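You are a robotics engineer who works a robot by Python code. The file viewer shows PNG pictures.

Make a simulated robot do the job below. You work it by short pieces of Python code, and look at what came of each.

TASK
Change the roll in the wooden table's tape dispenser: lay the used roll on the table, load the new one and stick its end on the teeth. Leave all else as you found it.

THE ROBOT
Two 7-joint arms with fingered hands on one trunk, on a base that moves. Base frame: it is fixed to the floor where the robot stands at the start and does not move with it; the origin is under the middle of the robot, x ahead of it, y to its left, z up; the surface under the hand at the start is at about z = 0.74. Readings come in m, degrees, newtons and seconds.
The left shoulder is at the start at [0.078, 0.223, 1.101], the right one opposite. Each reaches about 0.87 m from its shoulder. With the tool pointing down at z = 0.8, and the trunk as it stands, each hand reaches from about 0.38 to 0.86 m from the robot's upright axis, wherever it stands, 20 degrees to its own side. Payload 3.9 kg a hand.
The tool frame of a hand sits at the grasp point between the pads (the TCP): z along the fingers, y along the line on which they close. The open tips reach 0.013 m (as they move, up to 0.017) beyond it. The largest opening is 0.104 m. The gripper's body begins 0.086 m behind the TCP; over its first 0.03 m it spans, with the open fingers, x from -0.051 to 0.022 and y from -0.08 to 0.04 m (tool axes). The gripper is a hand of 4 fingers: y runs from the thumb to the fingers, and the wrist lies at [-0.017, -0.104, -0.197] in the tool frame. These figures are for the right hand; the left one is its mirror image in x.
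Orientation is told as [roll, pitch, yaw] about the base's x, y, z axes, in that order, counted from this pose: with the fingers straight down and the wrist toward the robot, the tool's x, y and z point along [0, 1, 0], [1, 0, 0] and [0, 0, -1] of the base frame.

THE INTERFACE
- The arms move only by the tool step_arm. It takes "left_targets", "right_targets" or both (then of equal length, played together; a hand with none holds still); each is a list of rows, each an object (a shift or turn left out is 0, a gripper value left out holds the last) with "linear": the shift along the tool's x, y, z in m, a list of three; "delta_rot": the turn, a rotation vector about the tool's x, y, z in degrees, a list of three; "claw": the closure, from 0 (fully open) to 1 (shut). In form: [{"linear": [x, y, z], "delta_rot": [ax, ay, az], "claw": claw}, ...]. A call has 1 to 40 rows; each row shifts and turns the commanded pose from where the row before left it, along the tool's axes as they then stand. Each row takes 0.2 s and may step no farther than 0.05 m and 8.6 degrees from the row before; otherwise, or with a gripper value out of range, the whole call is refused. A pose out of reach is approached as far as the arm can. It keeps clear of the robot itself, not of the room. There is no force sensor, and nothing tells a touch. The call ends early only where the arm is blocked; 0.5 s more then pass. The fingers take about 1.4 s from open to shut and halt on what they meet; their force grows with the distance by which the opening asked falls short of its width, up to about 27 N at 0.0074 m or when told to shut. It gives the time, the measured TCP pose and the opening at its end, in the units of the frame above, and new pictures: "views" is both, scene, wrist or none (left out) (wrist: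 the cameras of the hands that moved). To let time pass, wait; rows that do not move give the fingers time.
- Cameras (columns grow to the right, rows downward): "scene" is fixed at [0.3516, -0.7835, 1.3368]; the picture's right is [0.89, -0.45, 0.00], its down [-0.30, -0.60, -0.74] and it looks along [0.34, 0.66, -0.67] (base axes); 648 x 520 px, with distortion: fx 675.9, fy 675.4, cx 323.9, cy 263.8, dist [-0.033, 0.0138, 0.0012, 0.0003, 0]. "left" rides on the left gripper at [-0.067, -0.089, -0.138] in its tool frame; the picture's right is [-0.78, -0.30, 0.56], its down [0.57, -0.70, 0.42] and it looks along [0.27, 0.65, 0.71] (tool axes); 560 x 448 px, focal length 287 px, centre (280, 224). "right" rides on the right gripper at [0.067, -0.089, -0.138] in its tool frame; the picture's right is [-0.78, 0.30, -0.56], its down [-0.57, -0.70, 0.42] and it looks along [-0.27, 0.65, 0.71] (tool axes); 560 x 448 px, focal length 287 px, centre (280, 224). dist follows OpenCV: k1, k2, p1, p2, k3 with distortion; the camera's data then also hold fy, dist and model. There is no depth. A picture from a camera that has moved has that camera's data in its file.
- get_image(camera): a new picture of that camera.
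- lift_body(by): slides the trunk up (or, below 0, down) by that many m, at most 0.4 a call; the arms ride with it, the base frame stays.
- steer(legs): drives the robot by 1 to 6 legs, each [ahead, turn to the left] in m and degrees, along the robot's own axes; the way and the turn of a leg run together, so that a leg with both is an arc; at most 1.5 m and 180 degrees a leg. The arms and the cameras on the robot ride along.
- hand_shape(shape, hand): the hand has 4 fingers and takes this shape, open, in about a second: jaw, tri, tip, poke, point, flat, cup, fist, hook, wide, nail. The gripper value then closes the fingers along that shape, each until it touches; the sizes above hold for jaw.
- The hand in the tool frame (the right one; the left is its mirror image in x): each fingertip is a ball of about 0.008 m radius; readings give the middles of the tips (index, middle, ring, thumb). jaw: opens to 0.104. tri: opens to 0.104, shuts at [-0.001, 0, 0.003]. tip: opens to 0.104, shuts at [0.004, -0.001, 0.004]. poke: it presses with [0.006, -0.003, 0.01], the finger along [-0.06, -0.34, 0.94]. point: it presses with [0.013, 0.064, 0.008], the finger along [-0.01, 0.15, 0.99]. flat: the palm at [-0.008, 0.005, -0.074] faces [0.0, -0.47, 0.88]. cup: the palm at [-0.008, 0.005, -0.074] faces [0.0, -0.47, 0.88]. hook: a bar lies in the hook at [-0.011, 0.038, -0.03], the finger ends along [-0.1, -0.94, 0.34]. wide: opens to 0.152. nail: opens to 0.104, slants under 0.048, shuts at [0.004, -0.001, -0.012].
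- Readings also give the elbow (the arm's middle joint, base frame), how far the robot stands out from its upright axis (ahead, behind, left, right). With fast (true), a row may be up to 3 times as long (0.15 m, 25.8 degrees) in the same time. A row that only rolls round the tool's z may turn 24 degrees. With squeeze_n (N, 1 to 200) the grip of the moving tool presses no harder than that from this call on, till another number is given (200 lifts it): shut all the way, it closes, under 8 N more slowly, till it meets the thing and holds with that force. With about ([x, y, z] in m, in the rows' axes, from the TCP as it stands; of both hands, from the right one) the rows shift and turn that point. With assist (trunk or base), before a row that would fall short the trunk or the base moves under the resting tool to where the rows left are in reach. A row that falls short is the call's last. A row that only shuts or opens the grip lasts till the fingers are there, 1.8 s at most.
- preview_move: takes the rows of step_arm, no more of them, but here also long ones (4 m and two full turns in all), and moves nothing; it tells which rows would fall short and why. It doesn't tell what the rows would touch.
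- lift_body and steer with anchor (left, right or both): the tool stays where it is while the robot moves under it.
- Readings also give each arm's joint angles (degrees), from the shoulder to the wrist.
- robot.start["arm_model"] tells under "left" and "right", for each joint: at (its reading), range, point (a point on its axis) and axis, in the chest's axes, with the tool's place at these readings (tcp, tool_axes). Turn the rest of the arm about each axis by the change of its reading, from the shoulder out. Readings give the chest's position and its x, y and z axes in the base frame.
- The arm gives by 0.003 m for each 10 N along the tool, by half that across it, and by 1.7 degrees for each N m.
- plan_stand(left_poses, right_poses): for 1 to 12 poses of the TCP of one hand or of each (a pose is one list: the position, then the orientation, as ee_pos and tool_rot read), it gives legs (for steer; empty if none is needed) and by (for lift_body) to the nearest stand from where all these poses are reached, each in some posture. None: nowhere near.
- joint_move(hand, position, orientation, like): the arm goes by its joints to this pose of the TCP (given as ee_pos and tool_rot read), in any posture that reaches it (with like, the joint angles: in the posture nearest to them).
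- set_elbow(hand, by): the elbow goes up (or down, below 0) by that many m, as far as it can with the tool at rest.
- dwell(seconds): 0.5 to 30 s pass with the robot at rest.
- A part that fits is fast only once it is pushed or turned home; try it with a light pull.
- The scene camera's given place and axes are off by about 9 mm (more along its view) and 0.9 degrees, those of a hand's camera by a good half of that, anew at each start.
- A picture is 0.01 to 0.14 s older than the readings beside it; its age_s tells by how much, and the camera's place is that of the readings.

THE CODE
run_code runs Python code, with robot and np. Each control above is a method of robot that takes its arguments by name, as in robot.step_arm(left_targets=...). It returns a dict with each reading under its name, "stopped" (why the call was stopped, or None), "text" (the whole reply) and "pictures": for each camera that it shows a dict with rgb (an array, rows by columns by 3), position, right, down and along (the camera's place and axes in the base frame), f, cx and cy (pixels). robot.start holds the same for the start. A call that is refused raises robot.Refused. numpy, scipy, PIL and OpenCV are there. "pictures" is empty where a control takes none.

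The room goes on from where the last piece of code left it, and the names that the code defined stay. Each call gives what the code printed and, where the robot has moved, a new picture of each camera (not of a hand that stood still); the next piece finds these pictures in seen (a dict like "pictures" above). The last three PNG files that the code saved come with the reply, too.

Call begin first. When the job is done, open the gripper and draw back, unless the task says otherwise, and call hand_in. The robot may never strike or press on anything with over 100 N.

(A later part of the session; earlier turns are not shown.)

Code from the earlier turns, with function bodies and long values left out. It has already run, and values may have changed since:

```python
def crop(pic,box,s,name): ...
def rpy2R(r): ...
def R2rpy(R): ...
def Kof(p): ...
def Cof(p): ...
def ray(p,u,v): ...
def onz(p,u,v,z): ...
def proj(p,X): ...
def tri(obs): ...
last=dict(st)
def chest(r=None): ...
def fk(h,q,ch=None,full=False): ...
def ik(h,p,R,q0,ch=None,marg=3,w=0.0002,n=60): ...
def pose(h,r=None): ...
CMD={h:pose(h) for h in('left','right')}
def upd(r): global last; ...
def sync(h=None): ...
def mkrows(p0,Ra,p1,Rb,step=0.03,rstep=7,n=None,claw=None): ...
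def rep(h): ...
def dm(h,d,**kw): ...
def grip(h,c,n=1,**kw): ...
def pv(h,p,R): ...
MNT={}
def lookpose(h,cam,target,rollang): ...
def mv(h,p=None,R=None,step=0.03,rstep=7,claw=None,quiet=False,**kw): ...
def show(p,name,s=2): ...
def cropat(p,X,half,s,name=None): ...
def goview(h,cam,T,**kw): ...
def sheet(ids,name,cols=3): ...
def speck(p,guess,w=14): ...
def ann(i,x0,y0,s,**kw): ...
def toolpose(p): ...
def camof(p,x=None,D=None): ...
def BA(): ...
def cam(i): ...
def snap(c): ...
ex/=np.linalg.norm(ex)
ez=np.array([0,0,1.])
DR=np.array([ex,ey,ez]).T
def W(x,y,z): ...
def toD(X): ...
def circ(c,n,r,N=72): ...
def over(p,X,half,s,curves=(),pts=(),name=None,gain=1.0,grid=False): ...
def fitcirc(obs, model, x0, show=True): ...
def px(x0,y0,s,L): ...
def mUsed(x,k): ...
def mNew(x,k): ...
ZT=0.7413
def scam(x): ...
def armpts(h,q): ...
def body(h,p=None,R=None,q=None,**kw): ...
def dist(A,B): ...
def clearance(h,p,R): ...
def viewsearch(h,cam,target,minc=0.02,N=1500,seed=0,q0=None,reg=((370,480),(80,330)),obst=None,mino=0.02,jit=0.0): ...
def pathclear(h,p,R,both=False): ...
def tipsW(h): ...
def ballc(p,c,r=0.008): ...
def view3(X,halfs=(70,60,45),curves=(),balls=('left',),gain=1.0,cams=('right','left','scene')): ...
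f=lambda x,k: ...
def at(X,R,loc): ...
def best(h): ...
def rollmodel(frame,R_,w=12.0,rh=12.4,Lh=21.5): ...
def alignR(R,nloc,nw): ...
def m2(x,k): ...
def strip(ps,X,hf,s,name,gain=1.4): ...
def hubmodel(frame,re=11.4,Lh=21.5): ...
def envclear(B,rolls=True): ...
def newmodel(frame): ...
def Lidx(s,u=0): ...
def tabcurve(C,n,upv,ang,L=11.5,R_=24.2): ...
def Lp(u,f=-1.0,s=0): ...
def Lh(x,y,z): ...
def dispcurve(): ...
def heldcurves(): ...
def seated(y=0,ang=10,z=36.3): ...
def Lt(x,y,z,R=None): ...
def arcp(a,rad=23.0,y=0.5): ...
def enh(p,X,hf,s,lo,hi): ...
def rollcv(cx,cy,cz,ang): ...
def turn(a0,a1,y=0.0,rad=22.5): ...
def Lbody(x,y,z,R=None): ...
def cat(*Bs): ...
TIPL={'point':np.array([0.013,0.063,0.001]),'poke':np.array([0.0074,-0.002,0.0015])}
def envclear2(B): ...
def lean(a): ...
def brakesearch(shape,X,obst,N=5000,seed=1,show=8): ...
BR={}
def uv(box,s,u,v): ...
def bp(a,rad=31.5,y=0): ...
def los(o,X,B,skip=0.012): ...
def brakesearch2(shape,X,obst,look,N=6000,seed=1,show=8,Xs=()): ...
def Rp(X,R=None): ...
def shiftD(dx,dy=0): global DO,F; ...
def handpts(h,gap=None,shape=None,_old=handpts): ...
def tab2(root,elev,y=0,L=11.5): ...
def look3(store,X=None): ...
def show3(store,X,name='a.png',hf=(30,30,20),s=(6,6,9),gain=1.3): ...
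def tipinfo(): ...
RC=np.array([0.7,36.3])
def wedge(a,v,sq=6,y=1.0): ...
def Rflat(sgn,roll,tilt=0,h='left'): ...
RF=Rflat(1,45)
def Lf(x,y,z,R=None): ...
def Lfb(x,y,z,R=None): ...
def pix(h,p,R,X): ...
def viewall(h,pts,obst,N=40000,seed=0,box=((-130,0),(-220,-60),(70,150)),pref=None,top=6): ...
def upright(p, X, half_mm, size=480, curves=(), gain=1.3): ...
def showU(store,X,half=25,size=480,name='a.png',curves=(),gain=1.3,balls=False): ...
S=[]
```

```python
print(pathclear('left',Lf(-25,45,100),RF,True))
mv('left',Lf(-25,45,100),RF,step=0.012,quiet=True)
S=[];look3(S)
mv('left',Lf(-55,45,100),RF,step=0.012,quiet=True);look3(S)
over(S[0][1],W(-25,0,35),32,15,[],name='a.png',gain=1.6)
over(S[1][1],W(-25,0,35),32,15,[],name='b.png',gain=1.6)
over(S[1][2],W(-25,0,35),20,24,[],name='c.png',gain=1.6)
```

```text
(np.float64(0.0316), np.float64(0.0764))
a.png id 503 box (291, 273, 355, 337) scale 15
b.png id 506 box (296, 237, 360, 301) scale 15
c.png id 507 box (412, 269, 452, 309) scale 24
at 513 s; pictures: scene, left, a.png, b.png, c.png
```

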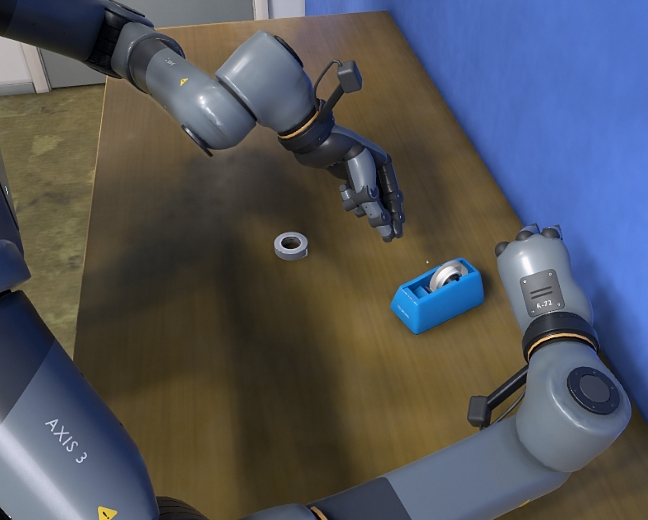

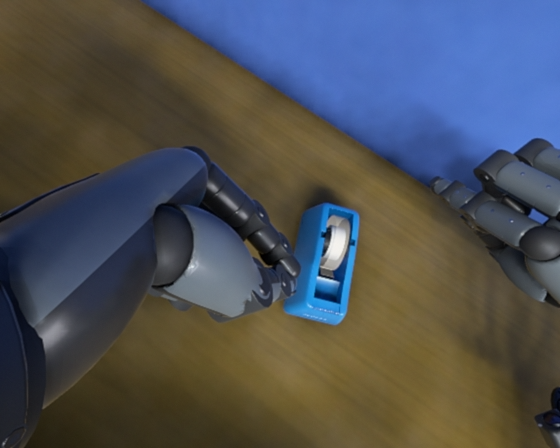

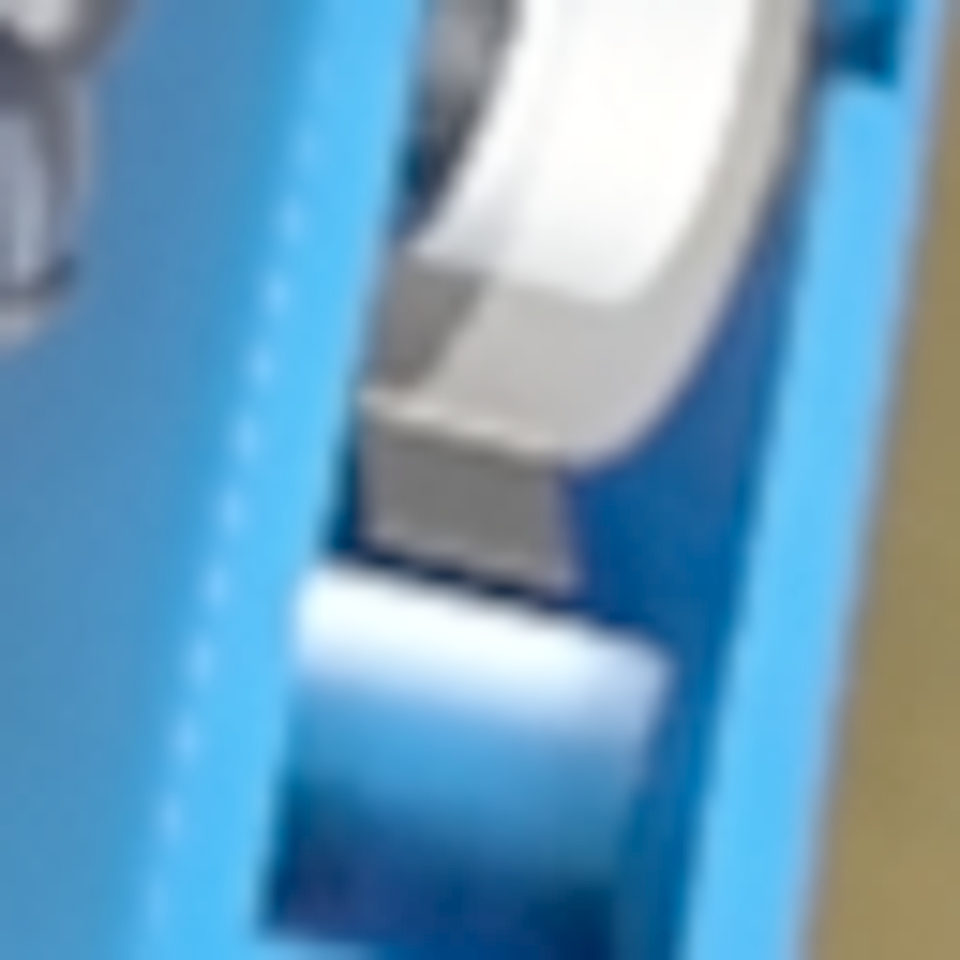

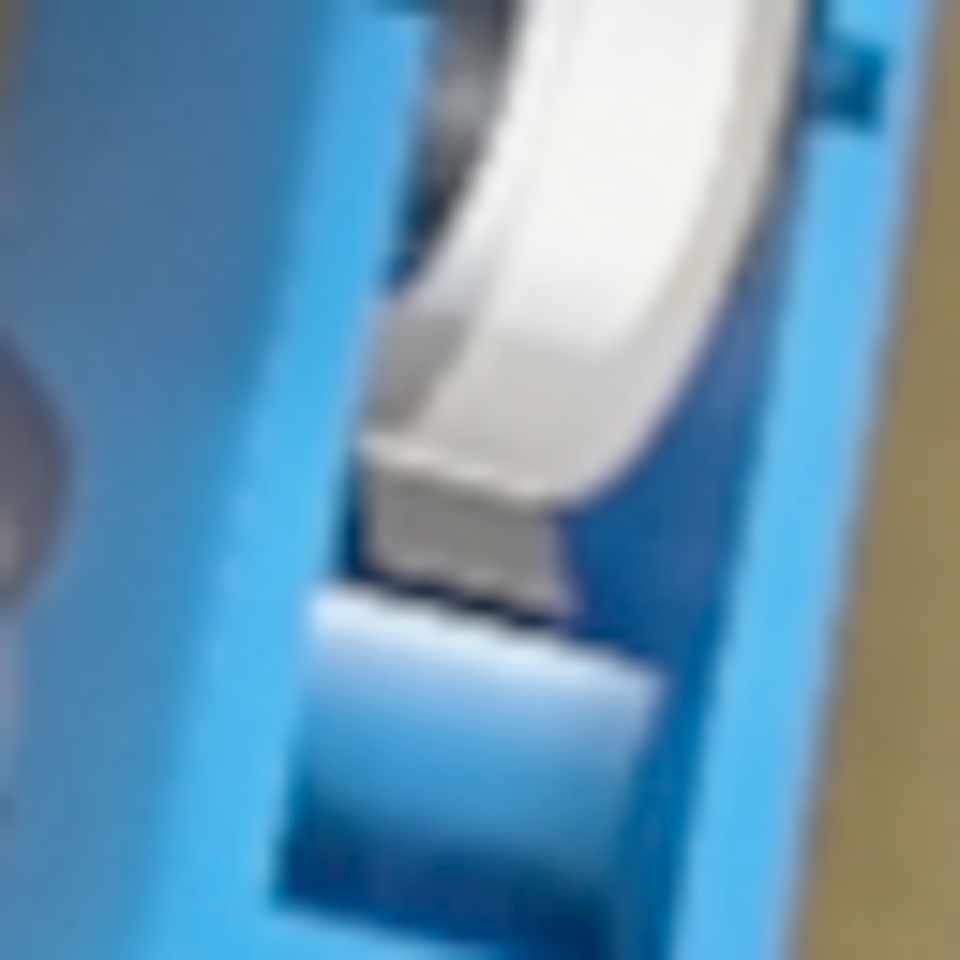

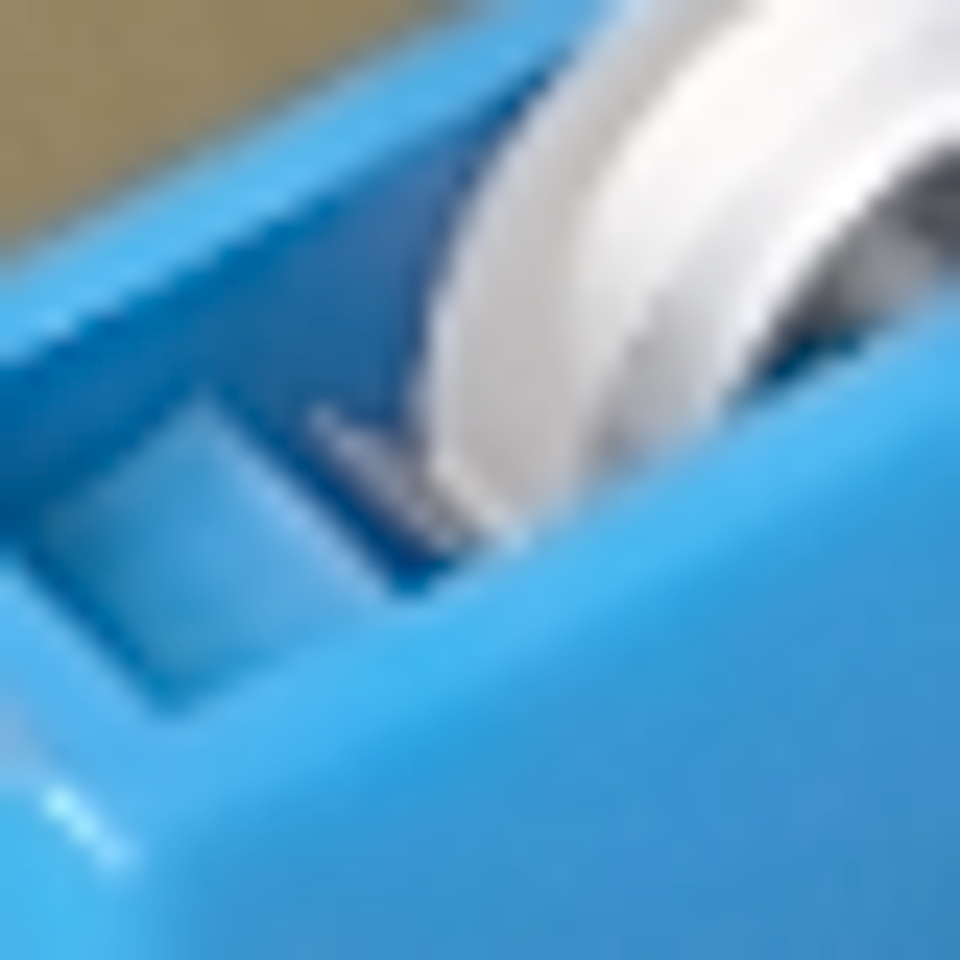

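```python
A=lambda u,v:(cam(503),*uv((291,273),15,u,v));Bq=lambda u,v:(cam(506),*uv((296,237),15,u,v));C=lambda u,v:(cam(507),*uv((412,269),24,u,v))
for k,obs in {'root+y':[A(365,402),Bq(362,440),C(437,462)],'end+y':[A(372,545),Bq(378,565),C(305,408)],'ramp+y':[A(315,562),Bq(318,585),C(205,388)]}.items():
    X_,e=tri(obs);print(k,toD(X_),e)
```

```text
root+y [-22.3   5.8  29.2] [[-0.1, 0.7], [0.2, -0.9], [-0.1, 0.1]]
end+y [-31.4   6.1  37.3] [[0.1, 1.1], [0.0, -1.3], [-0.2, 0.2]]
ramp+y [-33.6   9.6  37.4] [[-0.5, 1.8], [-0.2, -1.1], [0.7, -0.0]]
at 513 s; pictures: none, as the robot has not moved
```

```python
NL=np.array([-np.sin(np.radians(28)),np.cos(np.radians(28)),0]);PS=np.array([-0.0031,-0.002,0.0022])
for roll,tilt in((45,0),(45,12),(35,12),(35,22),(25,12)):
    R=Rflat(1,roll,tilt);p=at(W(-3,1,67),R,PS);q,e=ik('left',p,R,last['left_joint angles'],marg=5);q2,e2=ik('left',at(W(-78,0,45),R,PS),R,q,marg=5)
    print(roll,tilt,R2rpy(R).round(0),((R@NL)@DR).round(2),q.round(0),round(e,4),q2.round(0),round(e2,4))
def envclear3(B):
    Wc,r=B;d=Wc[:,2]-r-ZT
    l=(Wc-W(-18,0,24))@DR;q=np.maximum(np.abs(l)-[0.057,0.022,0.0245],0)
    d2=np.linalg.norm(q,axis=1)-r
    wall=0.965-(Wc[:,:2]@[0.957,-0.29])-r
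    return min(d.min()/2,d2.min(),wall.min()/2.5)
_e2=envclear2;envclear2=envclear3
RT=Rflat(1,40,10)
ob=cat(Lfb(-3,1,67,RT),Lfb(2,1,67,RT),Lfb(-5,1,80,RT))
BR['b']=brakesearch2('poke',bp(-52),ob,W(-2,0,64),Xs=[bp(25),bp(0)],N=12000,show=10)
envclear2=_e2
```

```text
45 0 [-41.  19.  26.] [ 1. -0. -0.] [ 51.  24. -69. 101.  22. -68. 133.] 0.0 [ 45.  24. -75. 110.  13. -73. 140.] 0.0
45 12 [-46.   8.  25.] [0.98 0.   0.21] [ 49.  25. -75. 101.   6. -66. 139.] 0.0 [ 44.  24. -80. 109.  -3. -72. 144.] 0.0
35 12 [-37.   5.  28.] [ 0.98 -0.    0.21] [ 55.  21. -77.  99.  11. -76. 136.] 0.0 [ 50.  20. -83. 107.   4. -83. 142.] 0.0
35 22 [-40.  -5.  28.] [ 0.93 -0.    0.37] [ 55.  21. -82.  99.  -1. -76. 141.] 0.0 [ 50.  19. -88. 105.  -8. -84. 145.] 0.0
25 12 [-28.   1.  30.] [0.98 0.   0.21] [ 61.  17. -78.  96.  17. -86. 133.] 0.0 [ 56.  15. -84. 104.  11. -93. 139.] 0.0
poke 1 0
at 513 s; pictures: none, as the robot has not moved
```

```python
TH=22.0;RT=Rflat(1,42,TH)
def rp_(a,r): a_=np.radians(a);return RC[0]-r*np.sin(a_),RC[1]+r*np.cos(a_)
px_,pz_=rp_(TH,31.3)
def Lfb(x,y,z,R=None,gap=0.01):
    R=RF if R is None else R
    p=Lf(x,y,z,R);q,e=ik('left',p,R,last['left_joint angles']);return body('left',p,R,q,gap=gap,shape='tip')
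for tips in ([[-0.0082,0.017,0.004],[0,-0.019,0.003]],[[-0.008,0.011,0.004],[0,-0.013,0.003]],[[-0.0067,0.005,0.0025],[0.0005,-0.008,0.002]]):
    t=[toD(Lf(px_,1,pz_,RT)+RT@np.array(a)) for a in tips];print(t,[round(np.hypot(a[0]-RC[0],a[2]-RC[1]),1) for a in t])
ob=cat(Lfb(px_,1,pz_,RT,0.02),Lfb(px_,1,pz_,RT,0.0),Lfb(px_-5,1,pz_+15,RT,0.02))
envclear2=envclear3
BR['b']=brakesearch2('poke',bp(-55),ob,W(px_,0,pz_),Xs=[bp(10),bp(-20)],N=12000,show=10)
envclear2=_e2
```

```text
[array([ 8.4,  3.1, 68.5]), array([-27.4,  -3.4,  61.9])] [np.float64(33.1), np.float64(38.0)]
[array([ 2.7,  1.1, 68.1]), array([-21.8,  -1.3,  62.1])] [np.float64(31.9), np.float64(34.2)]
[array([-3.6,  0.9, 68. ]), array([-17.5,   1.4,  62.6])] [np.float64(32.0), np.float64(32.0)]
poke 1188 73
0.0066 0.01 0.0044 [27. 26.  4.] [ 36.  48. -34.  97.  70. -76.  47.] cam [ 12.  -9. 231.] z [-0.38  0.45 -0.81] y [ 0.9  -0.01 -0.43]
0.0072 0.0099 0.0045 [27. 24. 15.] [ 40.  49. -36.  93.  76. -76.  35.] cam [  9. -12. 231.] z [-0.44  0.38 -0.82] y [ 0.9   0.16 -0.41]
0.0072 0.0099 0.0044 [24. 25. 18.] [ 46.  51. -44.  91.  80. -74.  32.] cam [ 12.  -5. 231.] z [-0.47  0.3  -0.83] y [ 0.88  0.21 -0.42]
0.0073 0.0098 0.0044 [22. 25. 14.] [ 42.  50. -40.  93.  75. -76.  36.] cam [ 10.  -1. 231.] z [-0.45  0.31 -0.84] y [ 0.89  0.15 -0.42]
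0.0065 0.01 0.0046 [30. 24.  6.] [ 34.  49. -33.  97.  73. -73.  46.] cam [  8. -20. 230.] z [-0.36  0.5  -0.79] y [ 0.91  0.02 -0.41]
0.0075 0.0097 0.0045 [23. 24. 19.] [ 45.  51. -43.  92.  78. -75.  31.] cam [  9.  -3. 231.] z [-0.46  0.28 -0.84] y [ 0.88  0.22 -0.41]
0.0069 0.01 0.0028 [16. 29. 14.] [ 47.  48. -44.  91.  73. -82.  36.] cam [ 18.  19. 231.] z [-0.5   0.19 -0.84] y [ 0.86  0.15 -0.48]
0.0076 0.0097 0.0047 [24. 23. 16.] [ 42.  52. -41.  94.  78. -72.  35.] cam [  6.  -8. 231.] z [-0.43  0.34 -0.84] y [ 0.9   0.17 -0.39]
0.007 0.0097 0.0054 [34. 20. 10.] [ 32.  50. -31.  98.  76. -68.  40.] cam [ -4. -33. 226.] z [-0.33  0.54 -0.78] y [ 0.94  0.08 -0.34]
0.0065 0.0096 0.004 [35. 21.  2.] [ 29.  51. -30. 102.  71. -66.  51.] cam [ -4. -31. 226.] z [-0.26  0.6  -0.76] y [ 0.93 -0.05 -0.36]
at 513 s; pictures: none, as the robot has not moved
```

```python
def brakesearch3(X,obst,look,Xs,N=20000,seed=2,show=12):
    rng=np.random.default_rng(seed);hp=handpts('right',shape='poke');out=[]
    for i in range(N):
        rpy=[rng.uniform(-10,85),rng.uniform(-50,25),rng.uniform(-20,80)]
        R=rpy2R(rpy);p=X-R@TIPL['poke'];B=(p+hp[0]@R.T,hp[1])
        wall=(0.965-(B[0][:,:2]@[0.957,-0.29])-B[1]).min();tb=(B[0][:,2]-B[1]-ZT).min()
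        if wall<0.018 or tb<0.02: continue
        e=min(envclear2((B[0][2:]+X2-X,B[1][2:])) for X2 in [X]+list(Xs))
        if e<0.003: continue
        o=dist((B[0][2:],B[1][2:]),obst);o2=dist((B[0][-5:],B[1][-5:]),obst)
        if o<0.008 or o2<0.04: continue
        c=p+R@MNT['right'][0];v=min(los(c,look,(B[0][:-1],B[1][:-1])),los(c,look,obst))
        out.append((min(o,0.016)+min(e,0.008)+min(v,0.006),e,o,o2,v,wall,p,R,rpy))
    out.sort(key=lambda t:-t[0]);res=[]
    for m,e,o,o2,v,wall,p,R,rpy in out[:80]:
        q,err=ik('right',p,R,[35,55,-55,75,20,30,95],marg=6)
        if err>1e-3: continue
        A=armpts('right',q)
        if envclear2(A)<0.018 or dist(A,obst)<0.03: continue
        res.append((p,R))
        if len(res)<=show: print(np.round([e,o,o2,v,wall],4),np.round(rpy),q.round(0),'cam',toD(p+R@MNT['right'][0]).round(0),'z',(R[:,2]@DR).round(2),'y',(R[:,1]@DR).round(2))
    print(len(out),len(res));return res
BR['c']=brakesearch3(bp(-55),ob,W(px_,0,pz_),[bp(10),bp(-20)])
```

```text
[0.0078 0.0149 0.0662 0.0059 0.0371] [40. 12. 26.] [ 69.  65. -98.  73. -23.  43. 152.] cam [ -9. -63. 216.] z [-0.38  0.55 -0.75] y [ 0.91  0.36 -0.21]
[0.0077 0.015  0.0679 0.0059 0.0289] [43. 11. 29.] [ 67.  63. -96.  71. -20.  47. 148.] cam [ -8. -73. 213.] z [-0.4   0.57 -0.72] y [ 0.9   0.4  -0.18]
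[0.0075 0.0152 0.0689 0.006  0.0259] [45. 10. 30.] [ 65.  63. -96.  69. -18.  48. 145.] cam [ -8. -79. 210.] z [-0.4   0.59 -0.7 ] y [ 0.9   0.41 -0.17]
[0.0081 0.0146 0.0692 0.0064 0.0237] [46.  5. 32.] [ 64.  62. -94.  68. -14.  49. 138.] cam [-13. -87. 204.] z [-0.39  0.6  -0.7 ] y [ 0.88  0.46 -0.1 ]
[0.0076 0.015  0.0696 0.0063 0.0255] [47.  6. 31.] [ 63.  62. -94.  69. -14.  49. 140.] cam [-12. -88. 204.] z [-0.39  0.63 -0.68] y [ 0.9   0.43 -0.11]
[0.008  0.0146 0.0649 0.0063 0.0449] [40. 11. 23.] [ 68.  67. -97.  77. -24.  39. 154.] cam [-16. -61. 216.] z [-0.34  0.57 -0.75] y [ 0.93  0.3  -0.19]
[0.0075 0.0151 0.0705 0.0063 0.0222] [48.  6. 32.] [ 61.  61. -91.  67. -14.  51. 139.] cam [-11. -92. 201.] z [-0.39  0.64 -0.66] y [ 0.89  0.45 -0.1 ]
[0.0075 0.0151 0.0684 0.0062 0.0322] [45.  9. 28.] [ 65.  64. -96.  72. -17.  45. 146.] cam [-11. -79. 209.] z [-0.38  0.61 -0.69] y [ 0.91  0.38 -0.16]
[0.0081 0.0146 0.0633 0.006  0.0459] [36. 14. 21.] [  74.   67. -104.   78.  -27.   37.  160.] cam [-13. -47. 221.] z [-0.35  0.51 -0.79] y [ 0.93  0.27 -0.24]
[0.0078 0.0147 0.0655 0.0063 0.0448] [42. 11. 23.] [ 67.  67. -98.  77. -21.  39. 153.] cam [-16. -65. 214.] z [-0.34  0.59 -0.73] y [ 0.94  0.3  -0.19]
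[0.0081 0.0145 0.0694 0.0065 0.0248] [46.  4. 32.] [ 62.  62. -92.  68. -15.  49. 138.] cam [-15. -90. 202.] z [-0.38  0.62 -0.69] y [ 0.89  0.46 -0.07]
[0.0078 0.0149 0.0651 0.0058 0.0424] [38. 14. 24.] [ 69.  65. -96.  74. -30.  42. 160.] cam [ -8. -54. 220.] z [-0.38  0.52 -0.76] y [ 0.92  0.31 -0.24]
2543 80
at 513 s; pictures: none, as the robot has not moved
```

```python
RB2=rpy2R([46,3,28])
wp=[(np.array([0.74,-0.46,0.89]),CMD['right'][1]),(np.array([0.72,-0.43,0.88]),RB2),(Rp(W(-5,-20,100),RB2),RB2),(Rp(W(-5,0.5,80),RB2),RB2)]
for p_,R_ in wp:
    c=pathclear('right',p_,R_,True);print(c)
    if c[1]<0.015 or c[0]<0.008: break
    if not mv('right',p_,R_): break
print(last['right_fingertips'],toD(tipsW('right')[0]))
S=[];look3(S)
showU(S,W(-5,0,66),28,curves=[rollcv(0.7,1,36.3,0)[1],rollcv(0.7,1,36.3,0)[0],np.vstack([ballc(p,tipsW('right')[0]) for p in S[0][1:2]])])
```

```text
(np.float64(0.0451), np.float64(0.1149))
right pos [ 0.7395 -0.4592  0.8865] rot [-45.7, -45.4, 93.2] gap 0.0 err mm [-0.5  0.8 -3.5] deg [ 0.1  0.3 -0.2] q [0.0, 49.1, -4.5, 86.6, -34.8, 58.7, 52.0] t 514.7
(np.float64(0.06), np.float64(0.1226))
right pos [ 0.7187 -0.4308  0.8785] rot [46.3, 3.1, 27.8] gap 0.0 err mm [-1.3 -0.8 -1.5] deg [ 0.2  0.2 -0.2] q [33.1, 76.3, -46.4, 80.2, -39.4, 60.4, 154.3] t 517.9
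(np.float64(0.0305), np.float64(0.0605))
right pos [ 0.7361 -0.3616  0.8346] rot [46.4, 3.3, 28.0] gap 0.0 err mm [-1.6  1.4 -2.6] deg [ 0.2  0.5 -0. ] q [37.1, 67.1, -51.8, 78.8, -44.9, 53.4, 157.4] t 518.9
(np.float64(0.0105), np.float64(0.0466))
right pos [ 0.7342 -0.3416  0.816 ] rot [46.4, 3.2, 28.0] gap 0.0 err mm [-1.8  1.  -1.2] deg [ 0.3  0.4 -0. ] q [36.4, 64.3, -52.0, 79.1, -47.3, 51.0, 158.2] t 519.5
[[0.0067, 0.0008, 0.0027], [-0.0114, -0.0027, -0.0458], [-0.0297, -0.0075, -0.0538], [0.0068, -0.0034, -0.0402]] [-5.8  1.7 78.9]
at 519 s; pictures: scene, right, a.png
```

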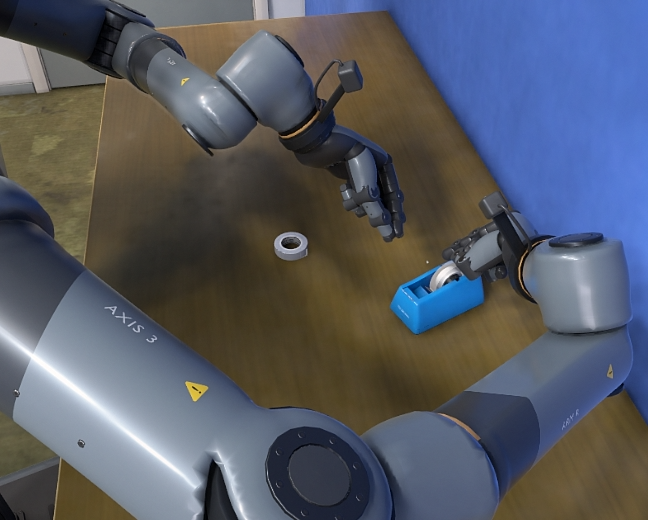

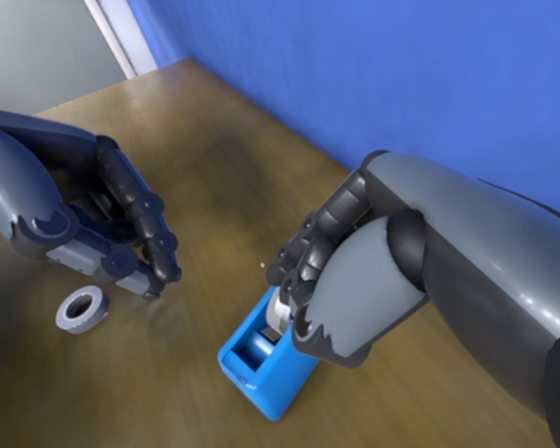

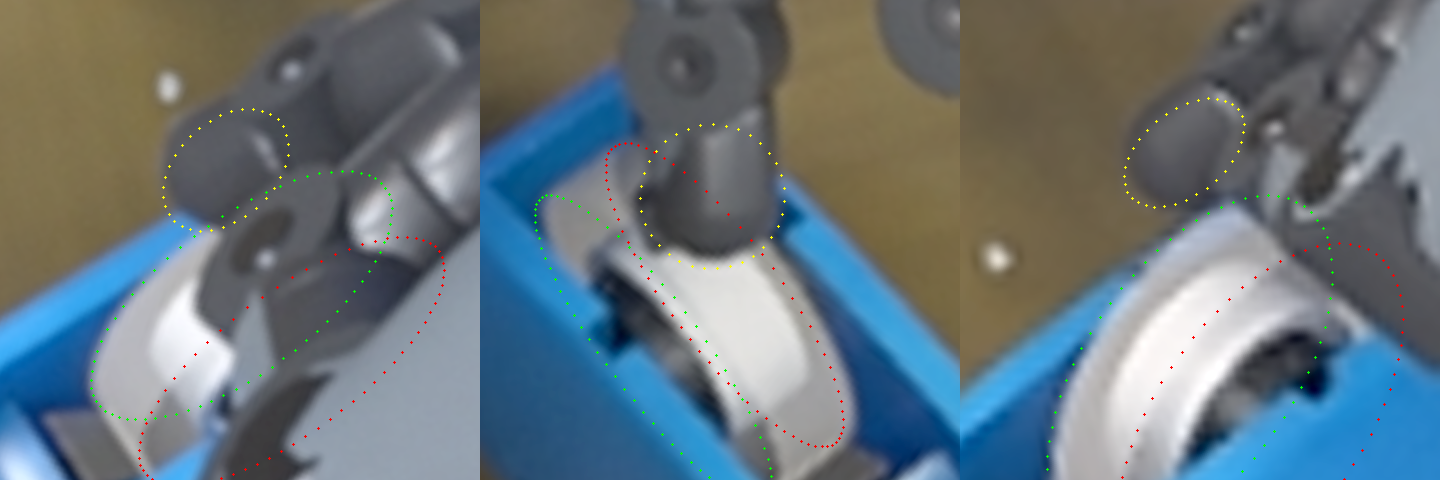

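```python
mv('right',Rp(bp(11,36,0),RB2),RB2,step=0.005,quiet=True)
mv('right',Rp(bp(11,31.6,0),RB2),RB2,step=0.002,quiet=True)
S=[]
for a,r in((2,31.5),(-10,31.5),(-22,31.5),(-33,31.4)):
    mv('right',Rp(bp(a,r,0),RB2),RB2,step=0.003,quiet=True);look3(S)
    t=toD(tipsW('right')[0]);print(a,r,t.round(1),round(np.hypot(t[0]-RC[0],t[2]-RC[1]),1),last['right_fingertips'][0])
showU(S,W(-8,0,52),32,size=340)
```

```text
2 31.5 [-1.2 -0.  69.5] 33.3 [0.007, 0.0, 0.0023]
-10 31.5 [ 6.  -0.9 66.9] 31.1 [0.007, 0.0, 0.0023]
-22 31.5 [12.1 -0.1 64.3] 30.2 [0.007, 0.0, 0.0023]
-33 31.4 [17.5 -0.1 59.6] 28.7 [0.0068, 0.001, 0.0028]
at 525 s; pictures: scene, right, a.png
```

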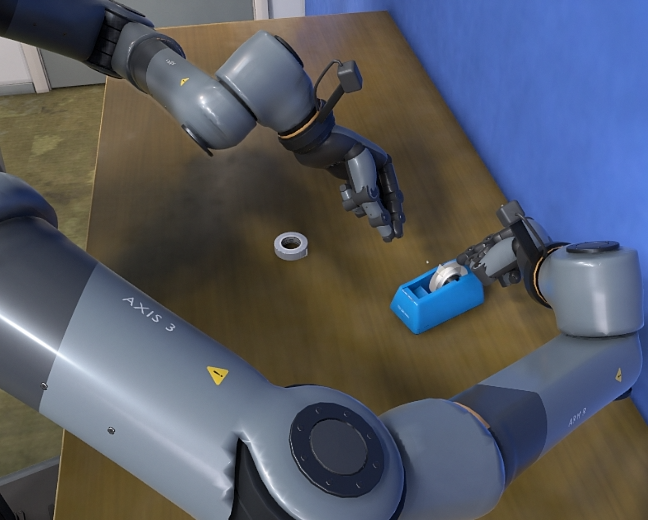

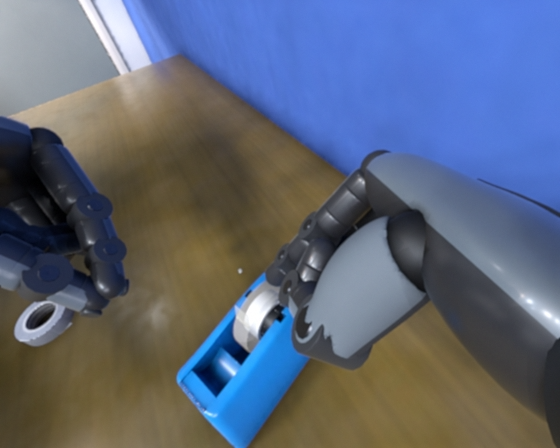

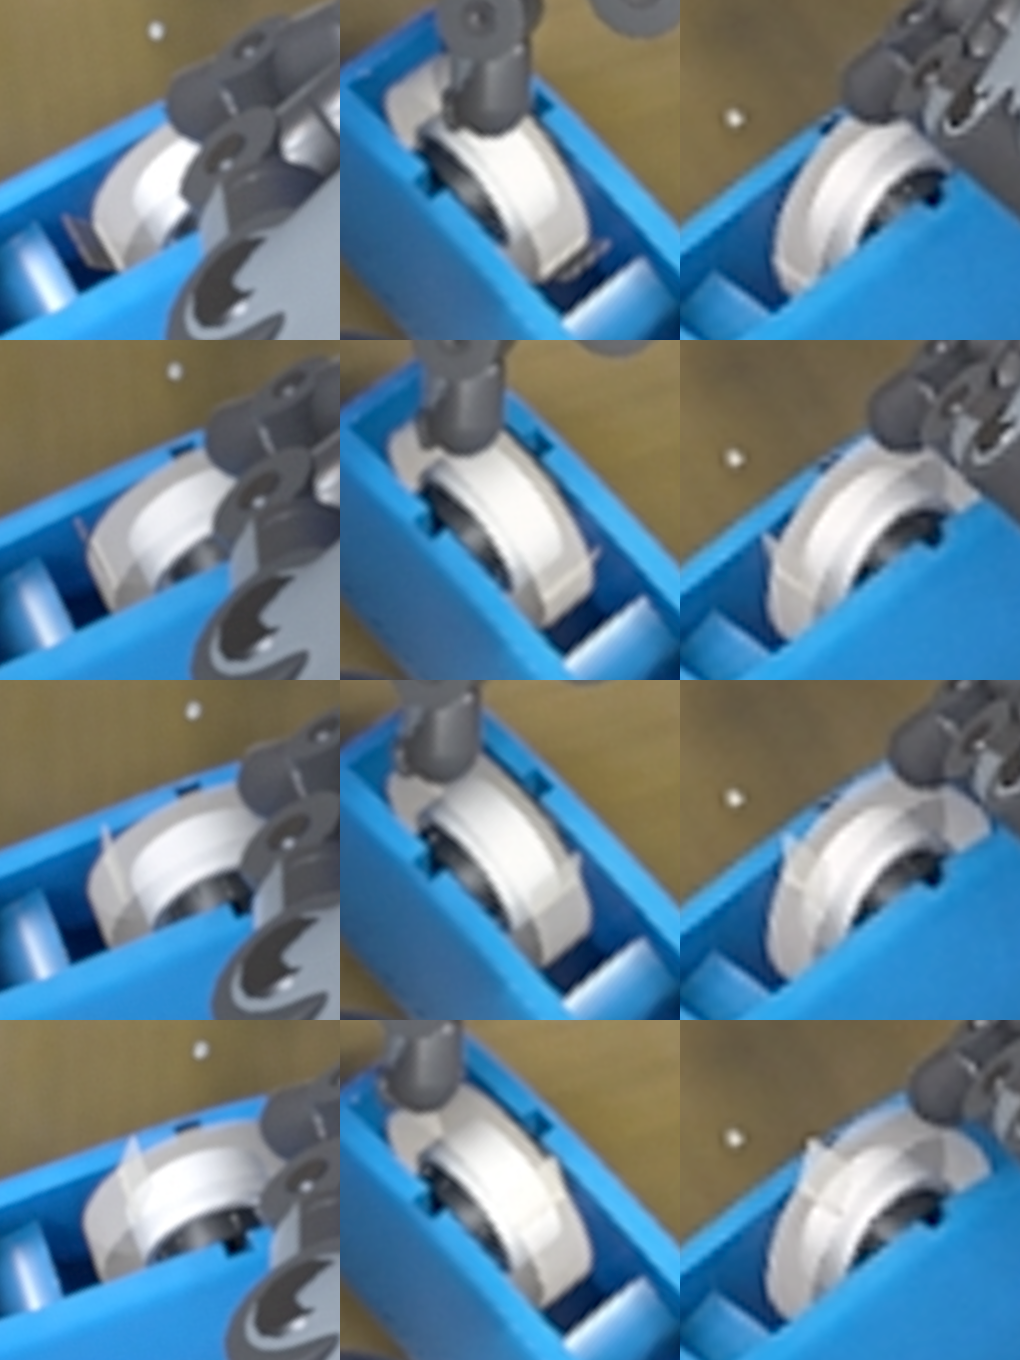

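```python
S=[]
for a,r in((-44,31.4),(-53,31.4)):
    mv('right',Rp(bp(a,r,0),RB2),RB2,step=0.003,quiet=True);look3(S)
    t=toD(tipsW('right')[0]);print(a,r,t.round(1),round(np.hypot(t[0]-RC[0],t[2]-RC[1]),1),last['right_fingertips'][0])
def tab3(a,gam,y=0.5,c=(0,35.8)):
    a_=np.radians(a);return tab2((c[0]-24.2*np.sin(a_),c[1]+24.2*np.cos(a_)),90-a+gam,y)
showU(S[1:],W(-4,0,58),22,size=480,curves=[tab3(24,59),rollcv(0,0.5,35.8,0)[1]],gain=1.0)
showU(S[1:],W(-4,0,58),22,size=480,gain=0.8,name='b.png')
```

```text
-44 31.4 [24.   1.9 54.8] 29.8 [0.0067, 0.0025, 0.0045]
-53 31.4 [26.4  2.5 52.9] 30.6 [0.0067, 0.0025, 0.0045]
at 527 s; pictures: scene, right, a.png, b.png
```

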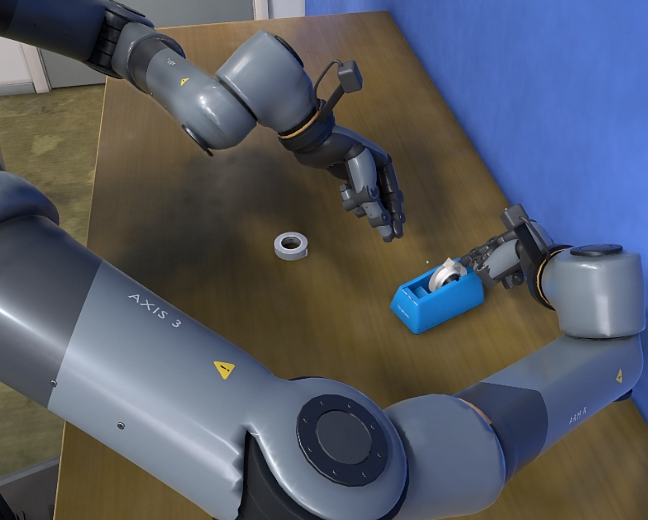

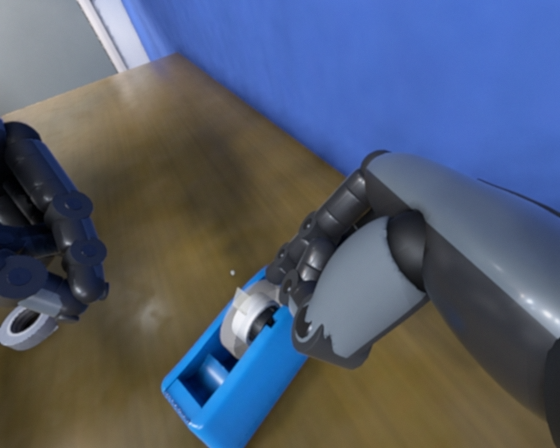

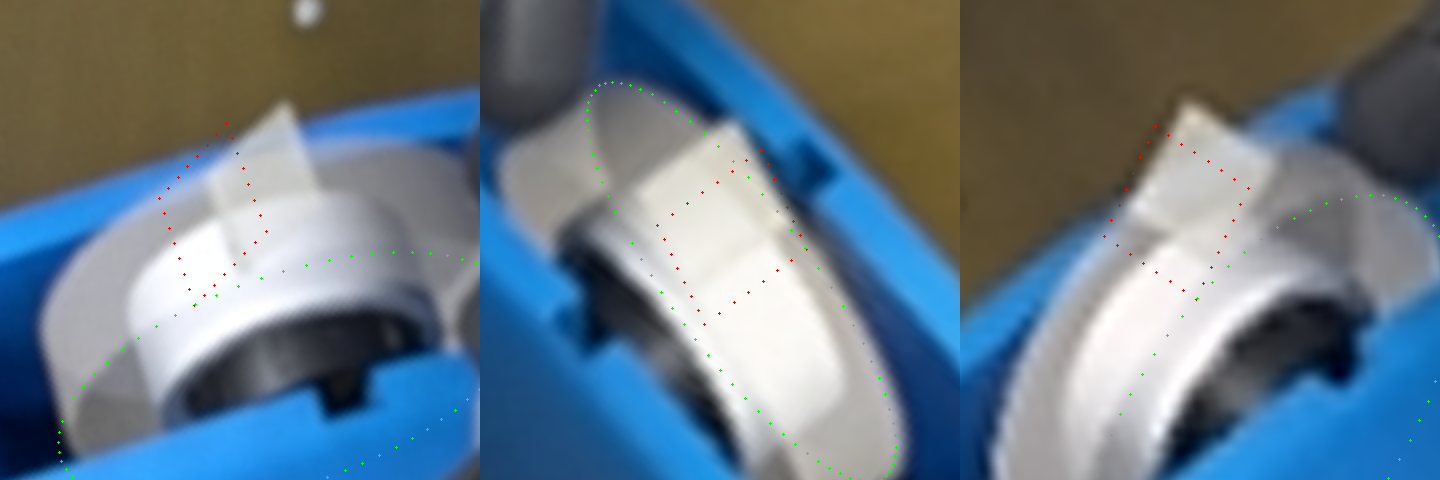

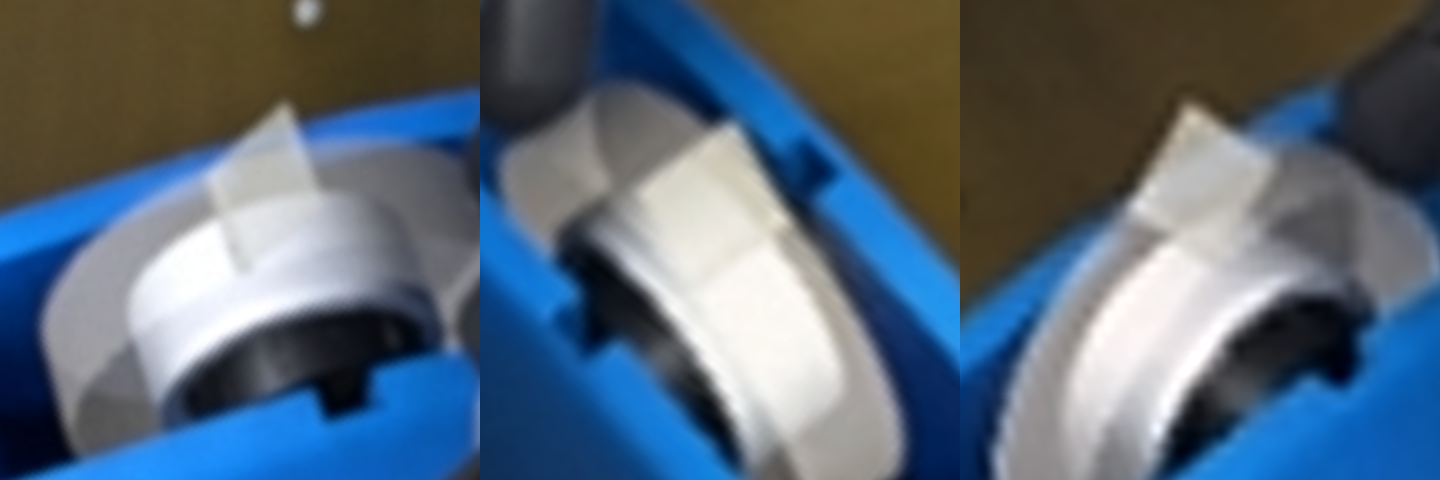

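```python
RC=np.array([0.0,35.8]);TH=14.0;RT=Rflat(1,42,TH)
def Lr(r,a=None,y=0.5,R=None):
    x,z=rp_(TH if a is None else a,r);return Lf(x,y,z,RT if R is None else R)
grip('left',0.81,n=2,squeeze_n=200)
for p_ in (Lr(65,y=15),Lr(46)):
    c=pathclear('left',p_,RT,True);print(c)
    mv('left',p_,RT,step=0.015)
tipinfo()
S=[];look3(S)
showU(S,W(-4,0,66),28,size=480,curves=[tab3(13.5,55)],gain=1.2,balls=True)
print(pathclear('left',Lr(31.3),RT,True))
```

```text
left gap 0.0172 tips [[-0.0081, 0.0162, 0.0045], [0.0109, -0.003, -0.0457], [0.0303, -0.0068, -0.0546], [-0.0001, -0.0176, 0.0039]] None
(np.float64(0.028), np.float64(0.0348))
left pos [ 0.7208 -0.3192  0.8378] rot [-43.1, 5.5, 25.1] gap 0.0172 err mm [-0.3 -0.5 -0.3] deg [ 0.3  0.5 -0.4] q [51.4, 27.1, -74.1, 108.8, 7.4, -73.6, 137.3] t 529.8
(np.float64(0.0096), np.float64(0.0146))
left pos [ 0.7261 -0.3317  0.8201] rot [-43.1, 5.5, 25.2] gap 0.0172 err mm [-0.8  1.1  0.4] deg [ 0.3  0.5 -0.3] q [51.6, 24.3, -75.8, 103.8, 6.2, -71.2, 138.7] t 530.7
idx [ 7.1  3.1 80.8] thumb [-27.1  -2.9  79. ] cc 34.7 gap 0.0172
(np.float64(-0.0047), np.float64(0.002))
at 531 s; pictures: scene, left, a.png
```

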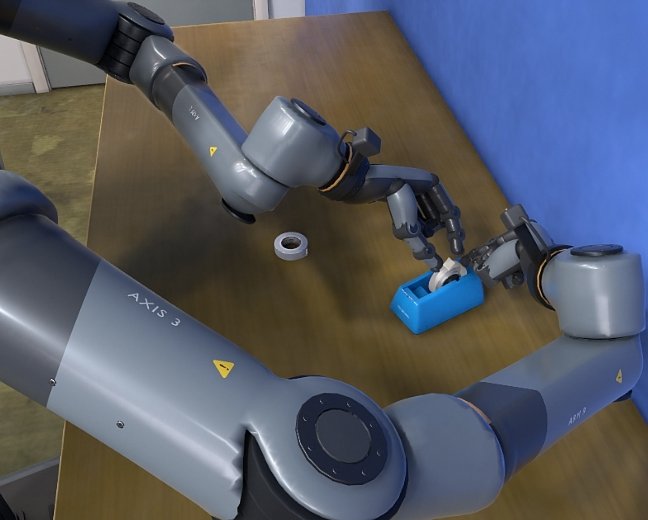

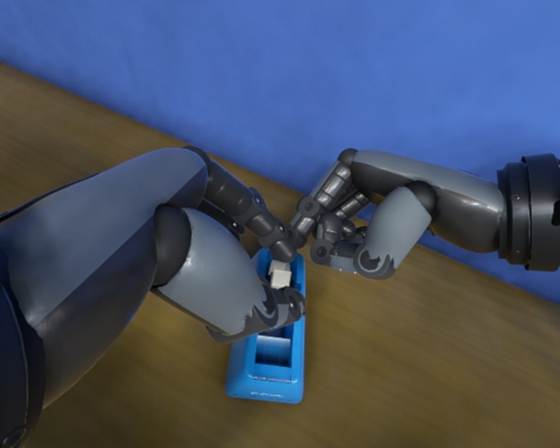

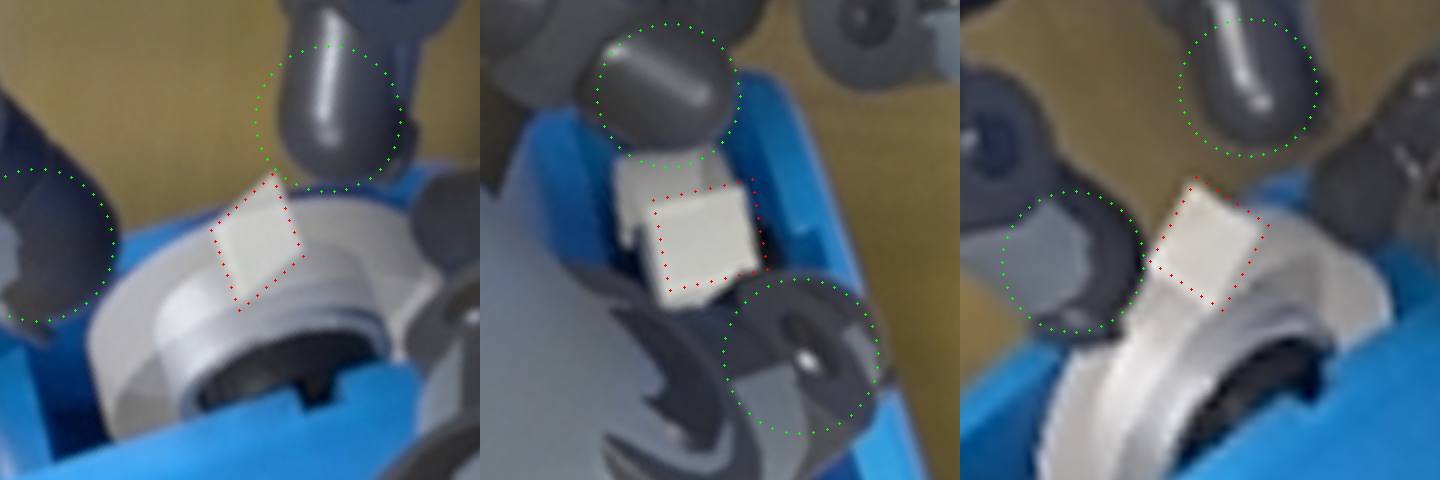

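```python
S=[]
mv('left',Lr(38,y=1.0)+ex*0.0008,RT,step=0.004,quiet=True)
mv('left',Lr(31.5,y=1.0)+ex*0.0005,RT,step=0.002,quiet=True);tipinfo();look3(S)
grip('left',0.87,n=1,squeeze_n=3);tipinfo();look3(S)
grip('left',0.92,n=1);tipinfo();look3(S)
showU(S,W(-5,0,64),22,size=420,gain=1.3)
```

```text
idx [10.3  2.7 64.6] thumb [-23.9  -3.3  62.8] cc 34.7 gap 0.0172
left gap 0.0171 tips [[-0.0077, 0.0132, 0.0026], [0.0104, -0.0039, -0.0477], [0.0296, -0.0067, -0.0558], [0.0001, -0.0139, 0.0018]] None
idx [ 7.6  1.9 67. ] thumb [-20.3  -1.7  64.9] cc 28.2 gap 0.0171
left gap 0.0086 tips [[-0.0081, 0.009, 0.0039], [0.0116, -0.0036, -0.0508], [0.03, -0.0057, -0.0596], [-0.0001, -0.0102, 0.0012]] None
idx [ 4.1  1.6 69.4] thumb [-16.8   2.   67.8] cc 21.0 gap 0.0086
at 535 s; pictures: scene, left, a.png
```

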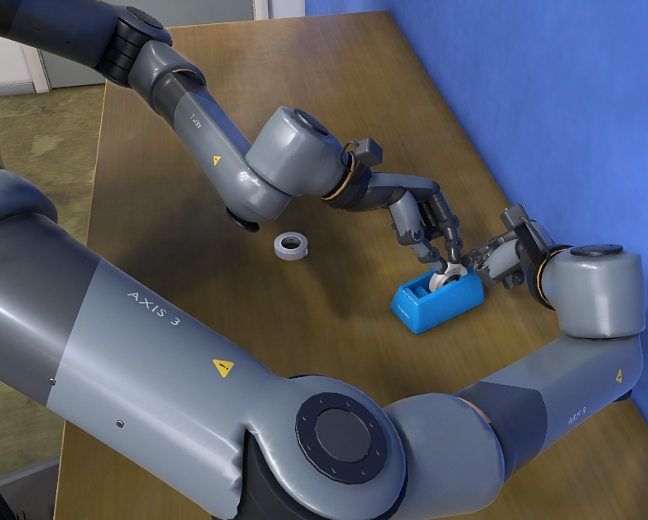

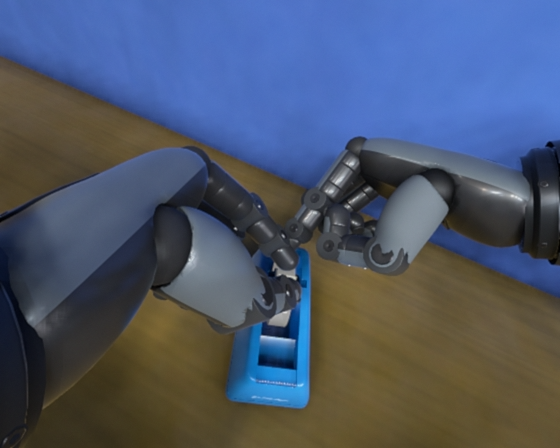

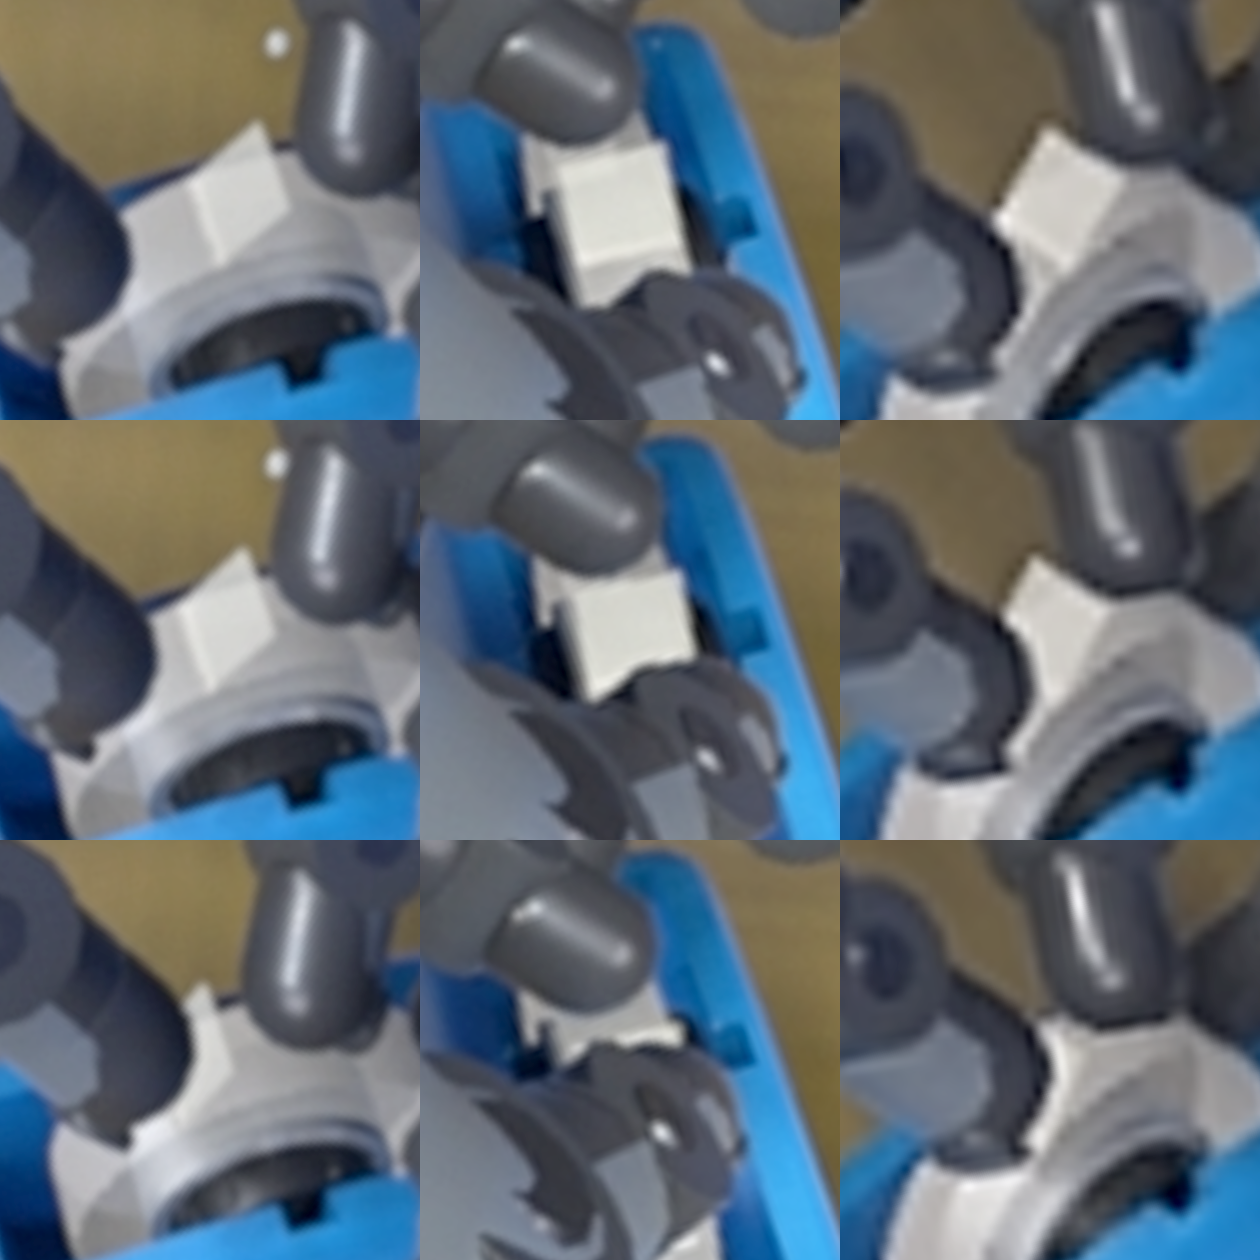

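```python
print(toD(CMD['right'][0]+RB2@TIPL['poke']),toD(tipsW('right')[0]))
pbk=CMD['right'][0]+(-ex*0.8-ez*0.6)*0.001
mv('right',pbk,RB2,step=0.002,quiet=True)
S=[]
grip('left',0.80,n=1);tipinfo();look3(S)
mv('left',Lr(34.3,y=1.0)+ex*0.0005,RT,step=0.002,quiet=True);upd(robot.dwell(seconds=1.0));tipinfo();look3(S)
showU(S,W(-5,0,64),22,size=480,gain=1.3,curves=[tab3(20,55,1)])
```

```text
[25.8 -0.  55.2] [26.2  2.2 52.9]
left gap 0.0221 tips [[-0.008, 0.0185, 0.0037], [0.0116, -0.0038, -0.0459], [0.0303, -0.0068, -0.0539], [0.0001, -0.0188, 0.003]] None
idx [12.5  3.8 67.2] thumb [-25.   -3.3  65.8] cc 38.2 gap 0.0221
idx [11.3  4.9 69.8] thumb [-26.2  -2.2  68.4] cc 38.2 gap 0.0221
at 539 s; pictures: scene, left, a.png
```

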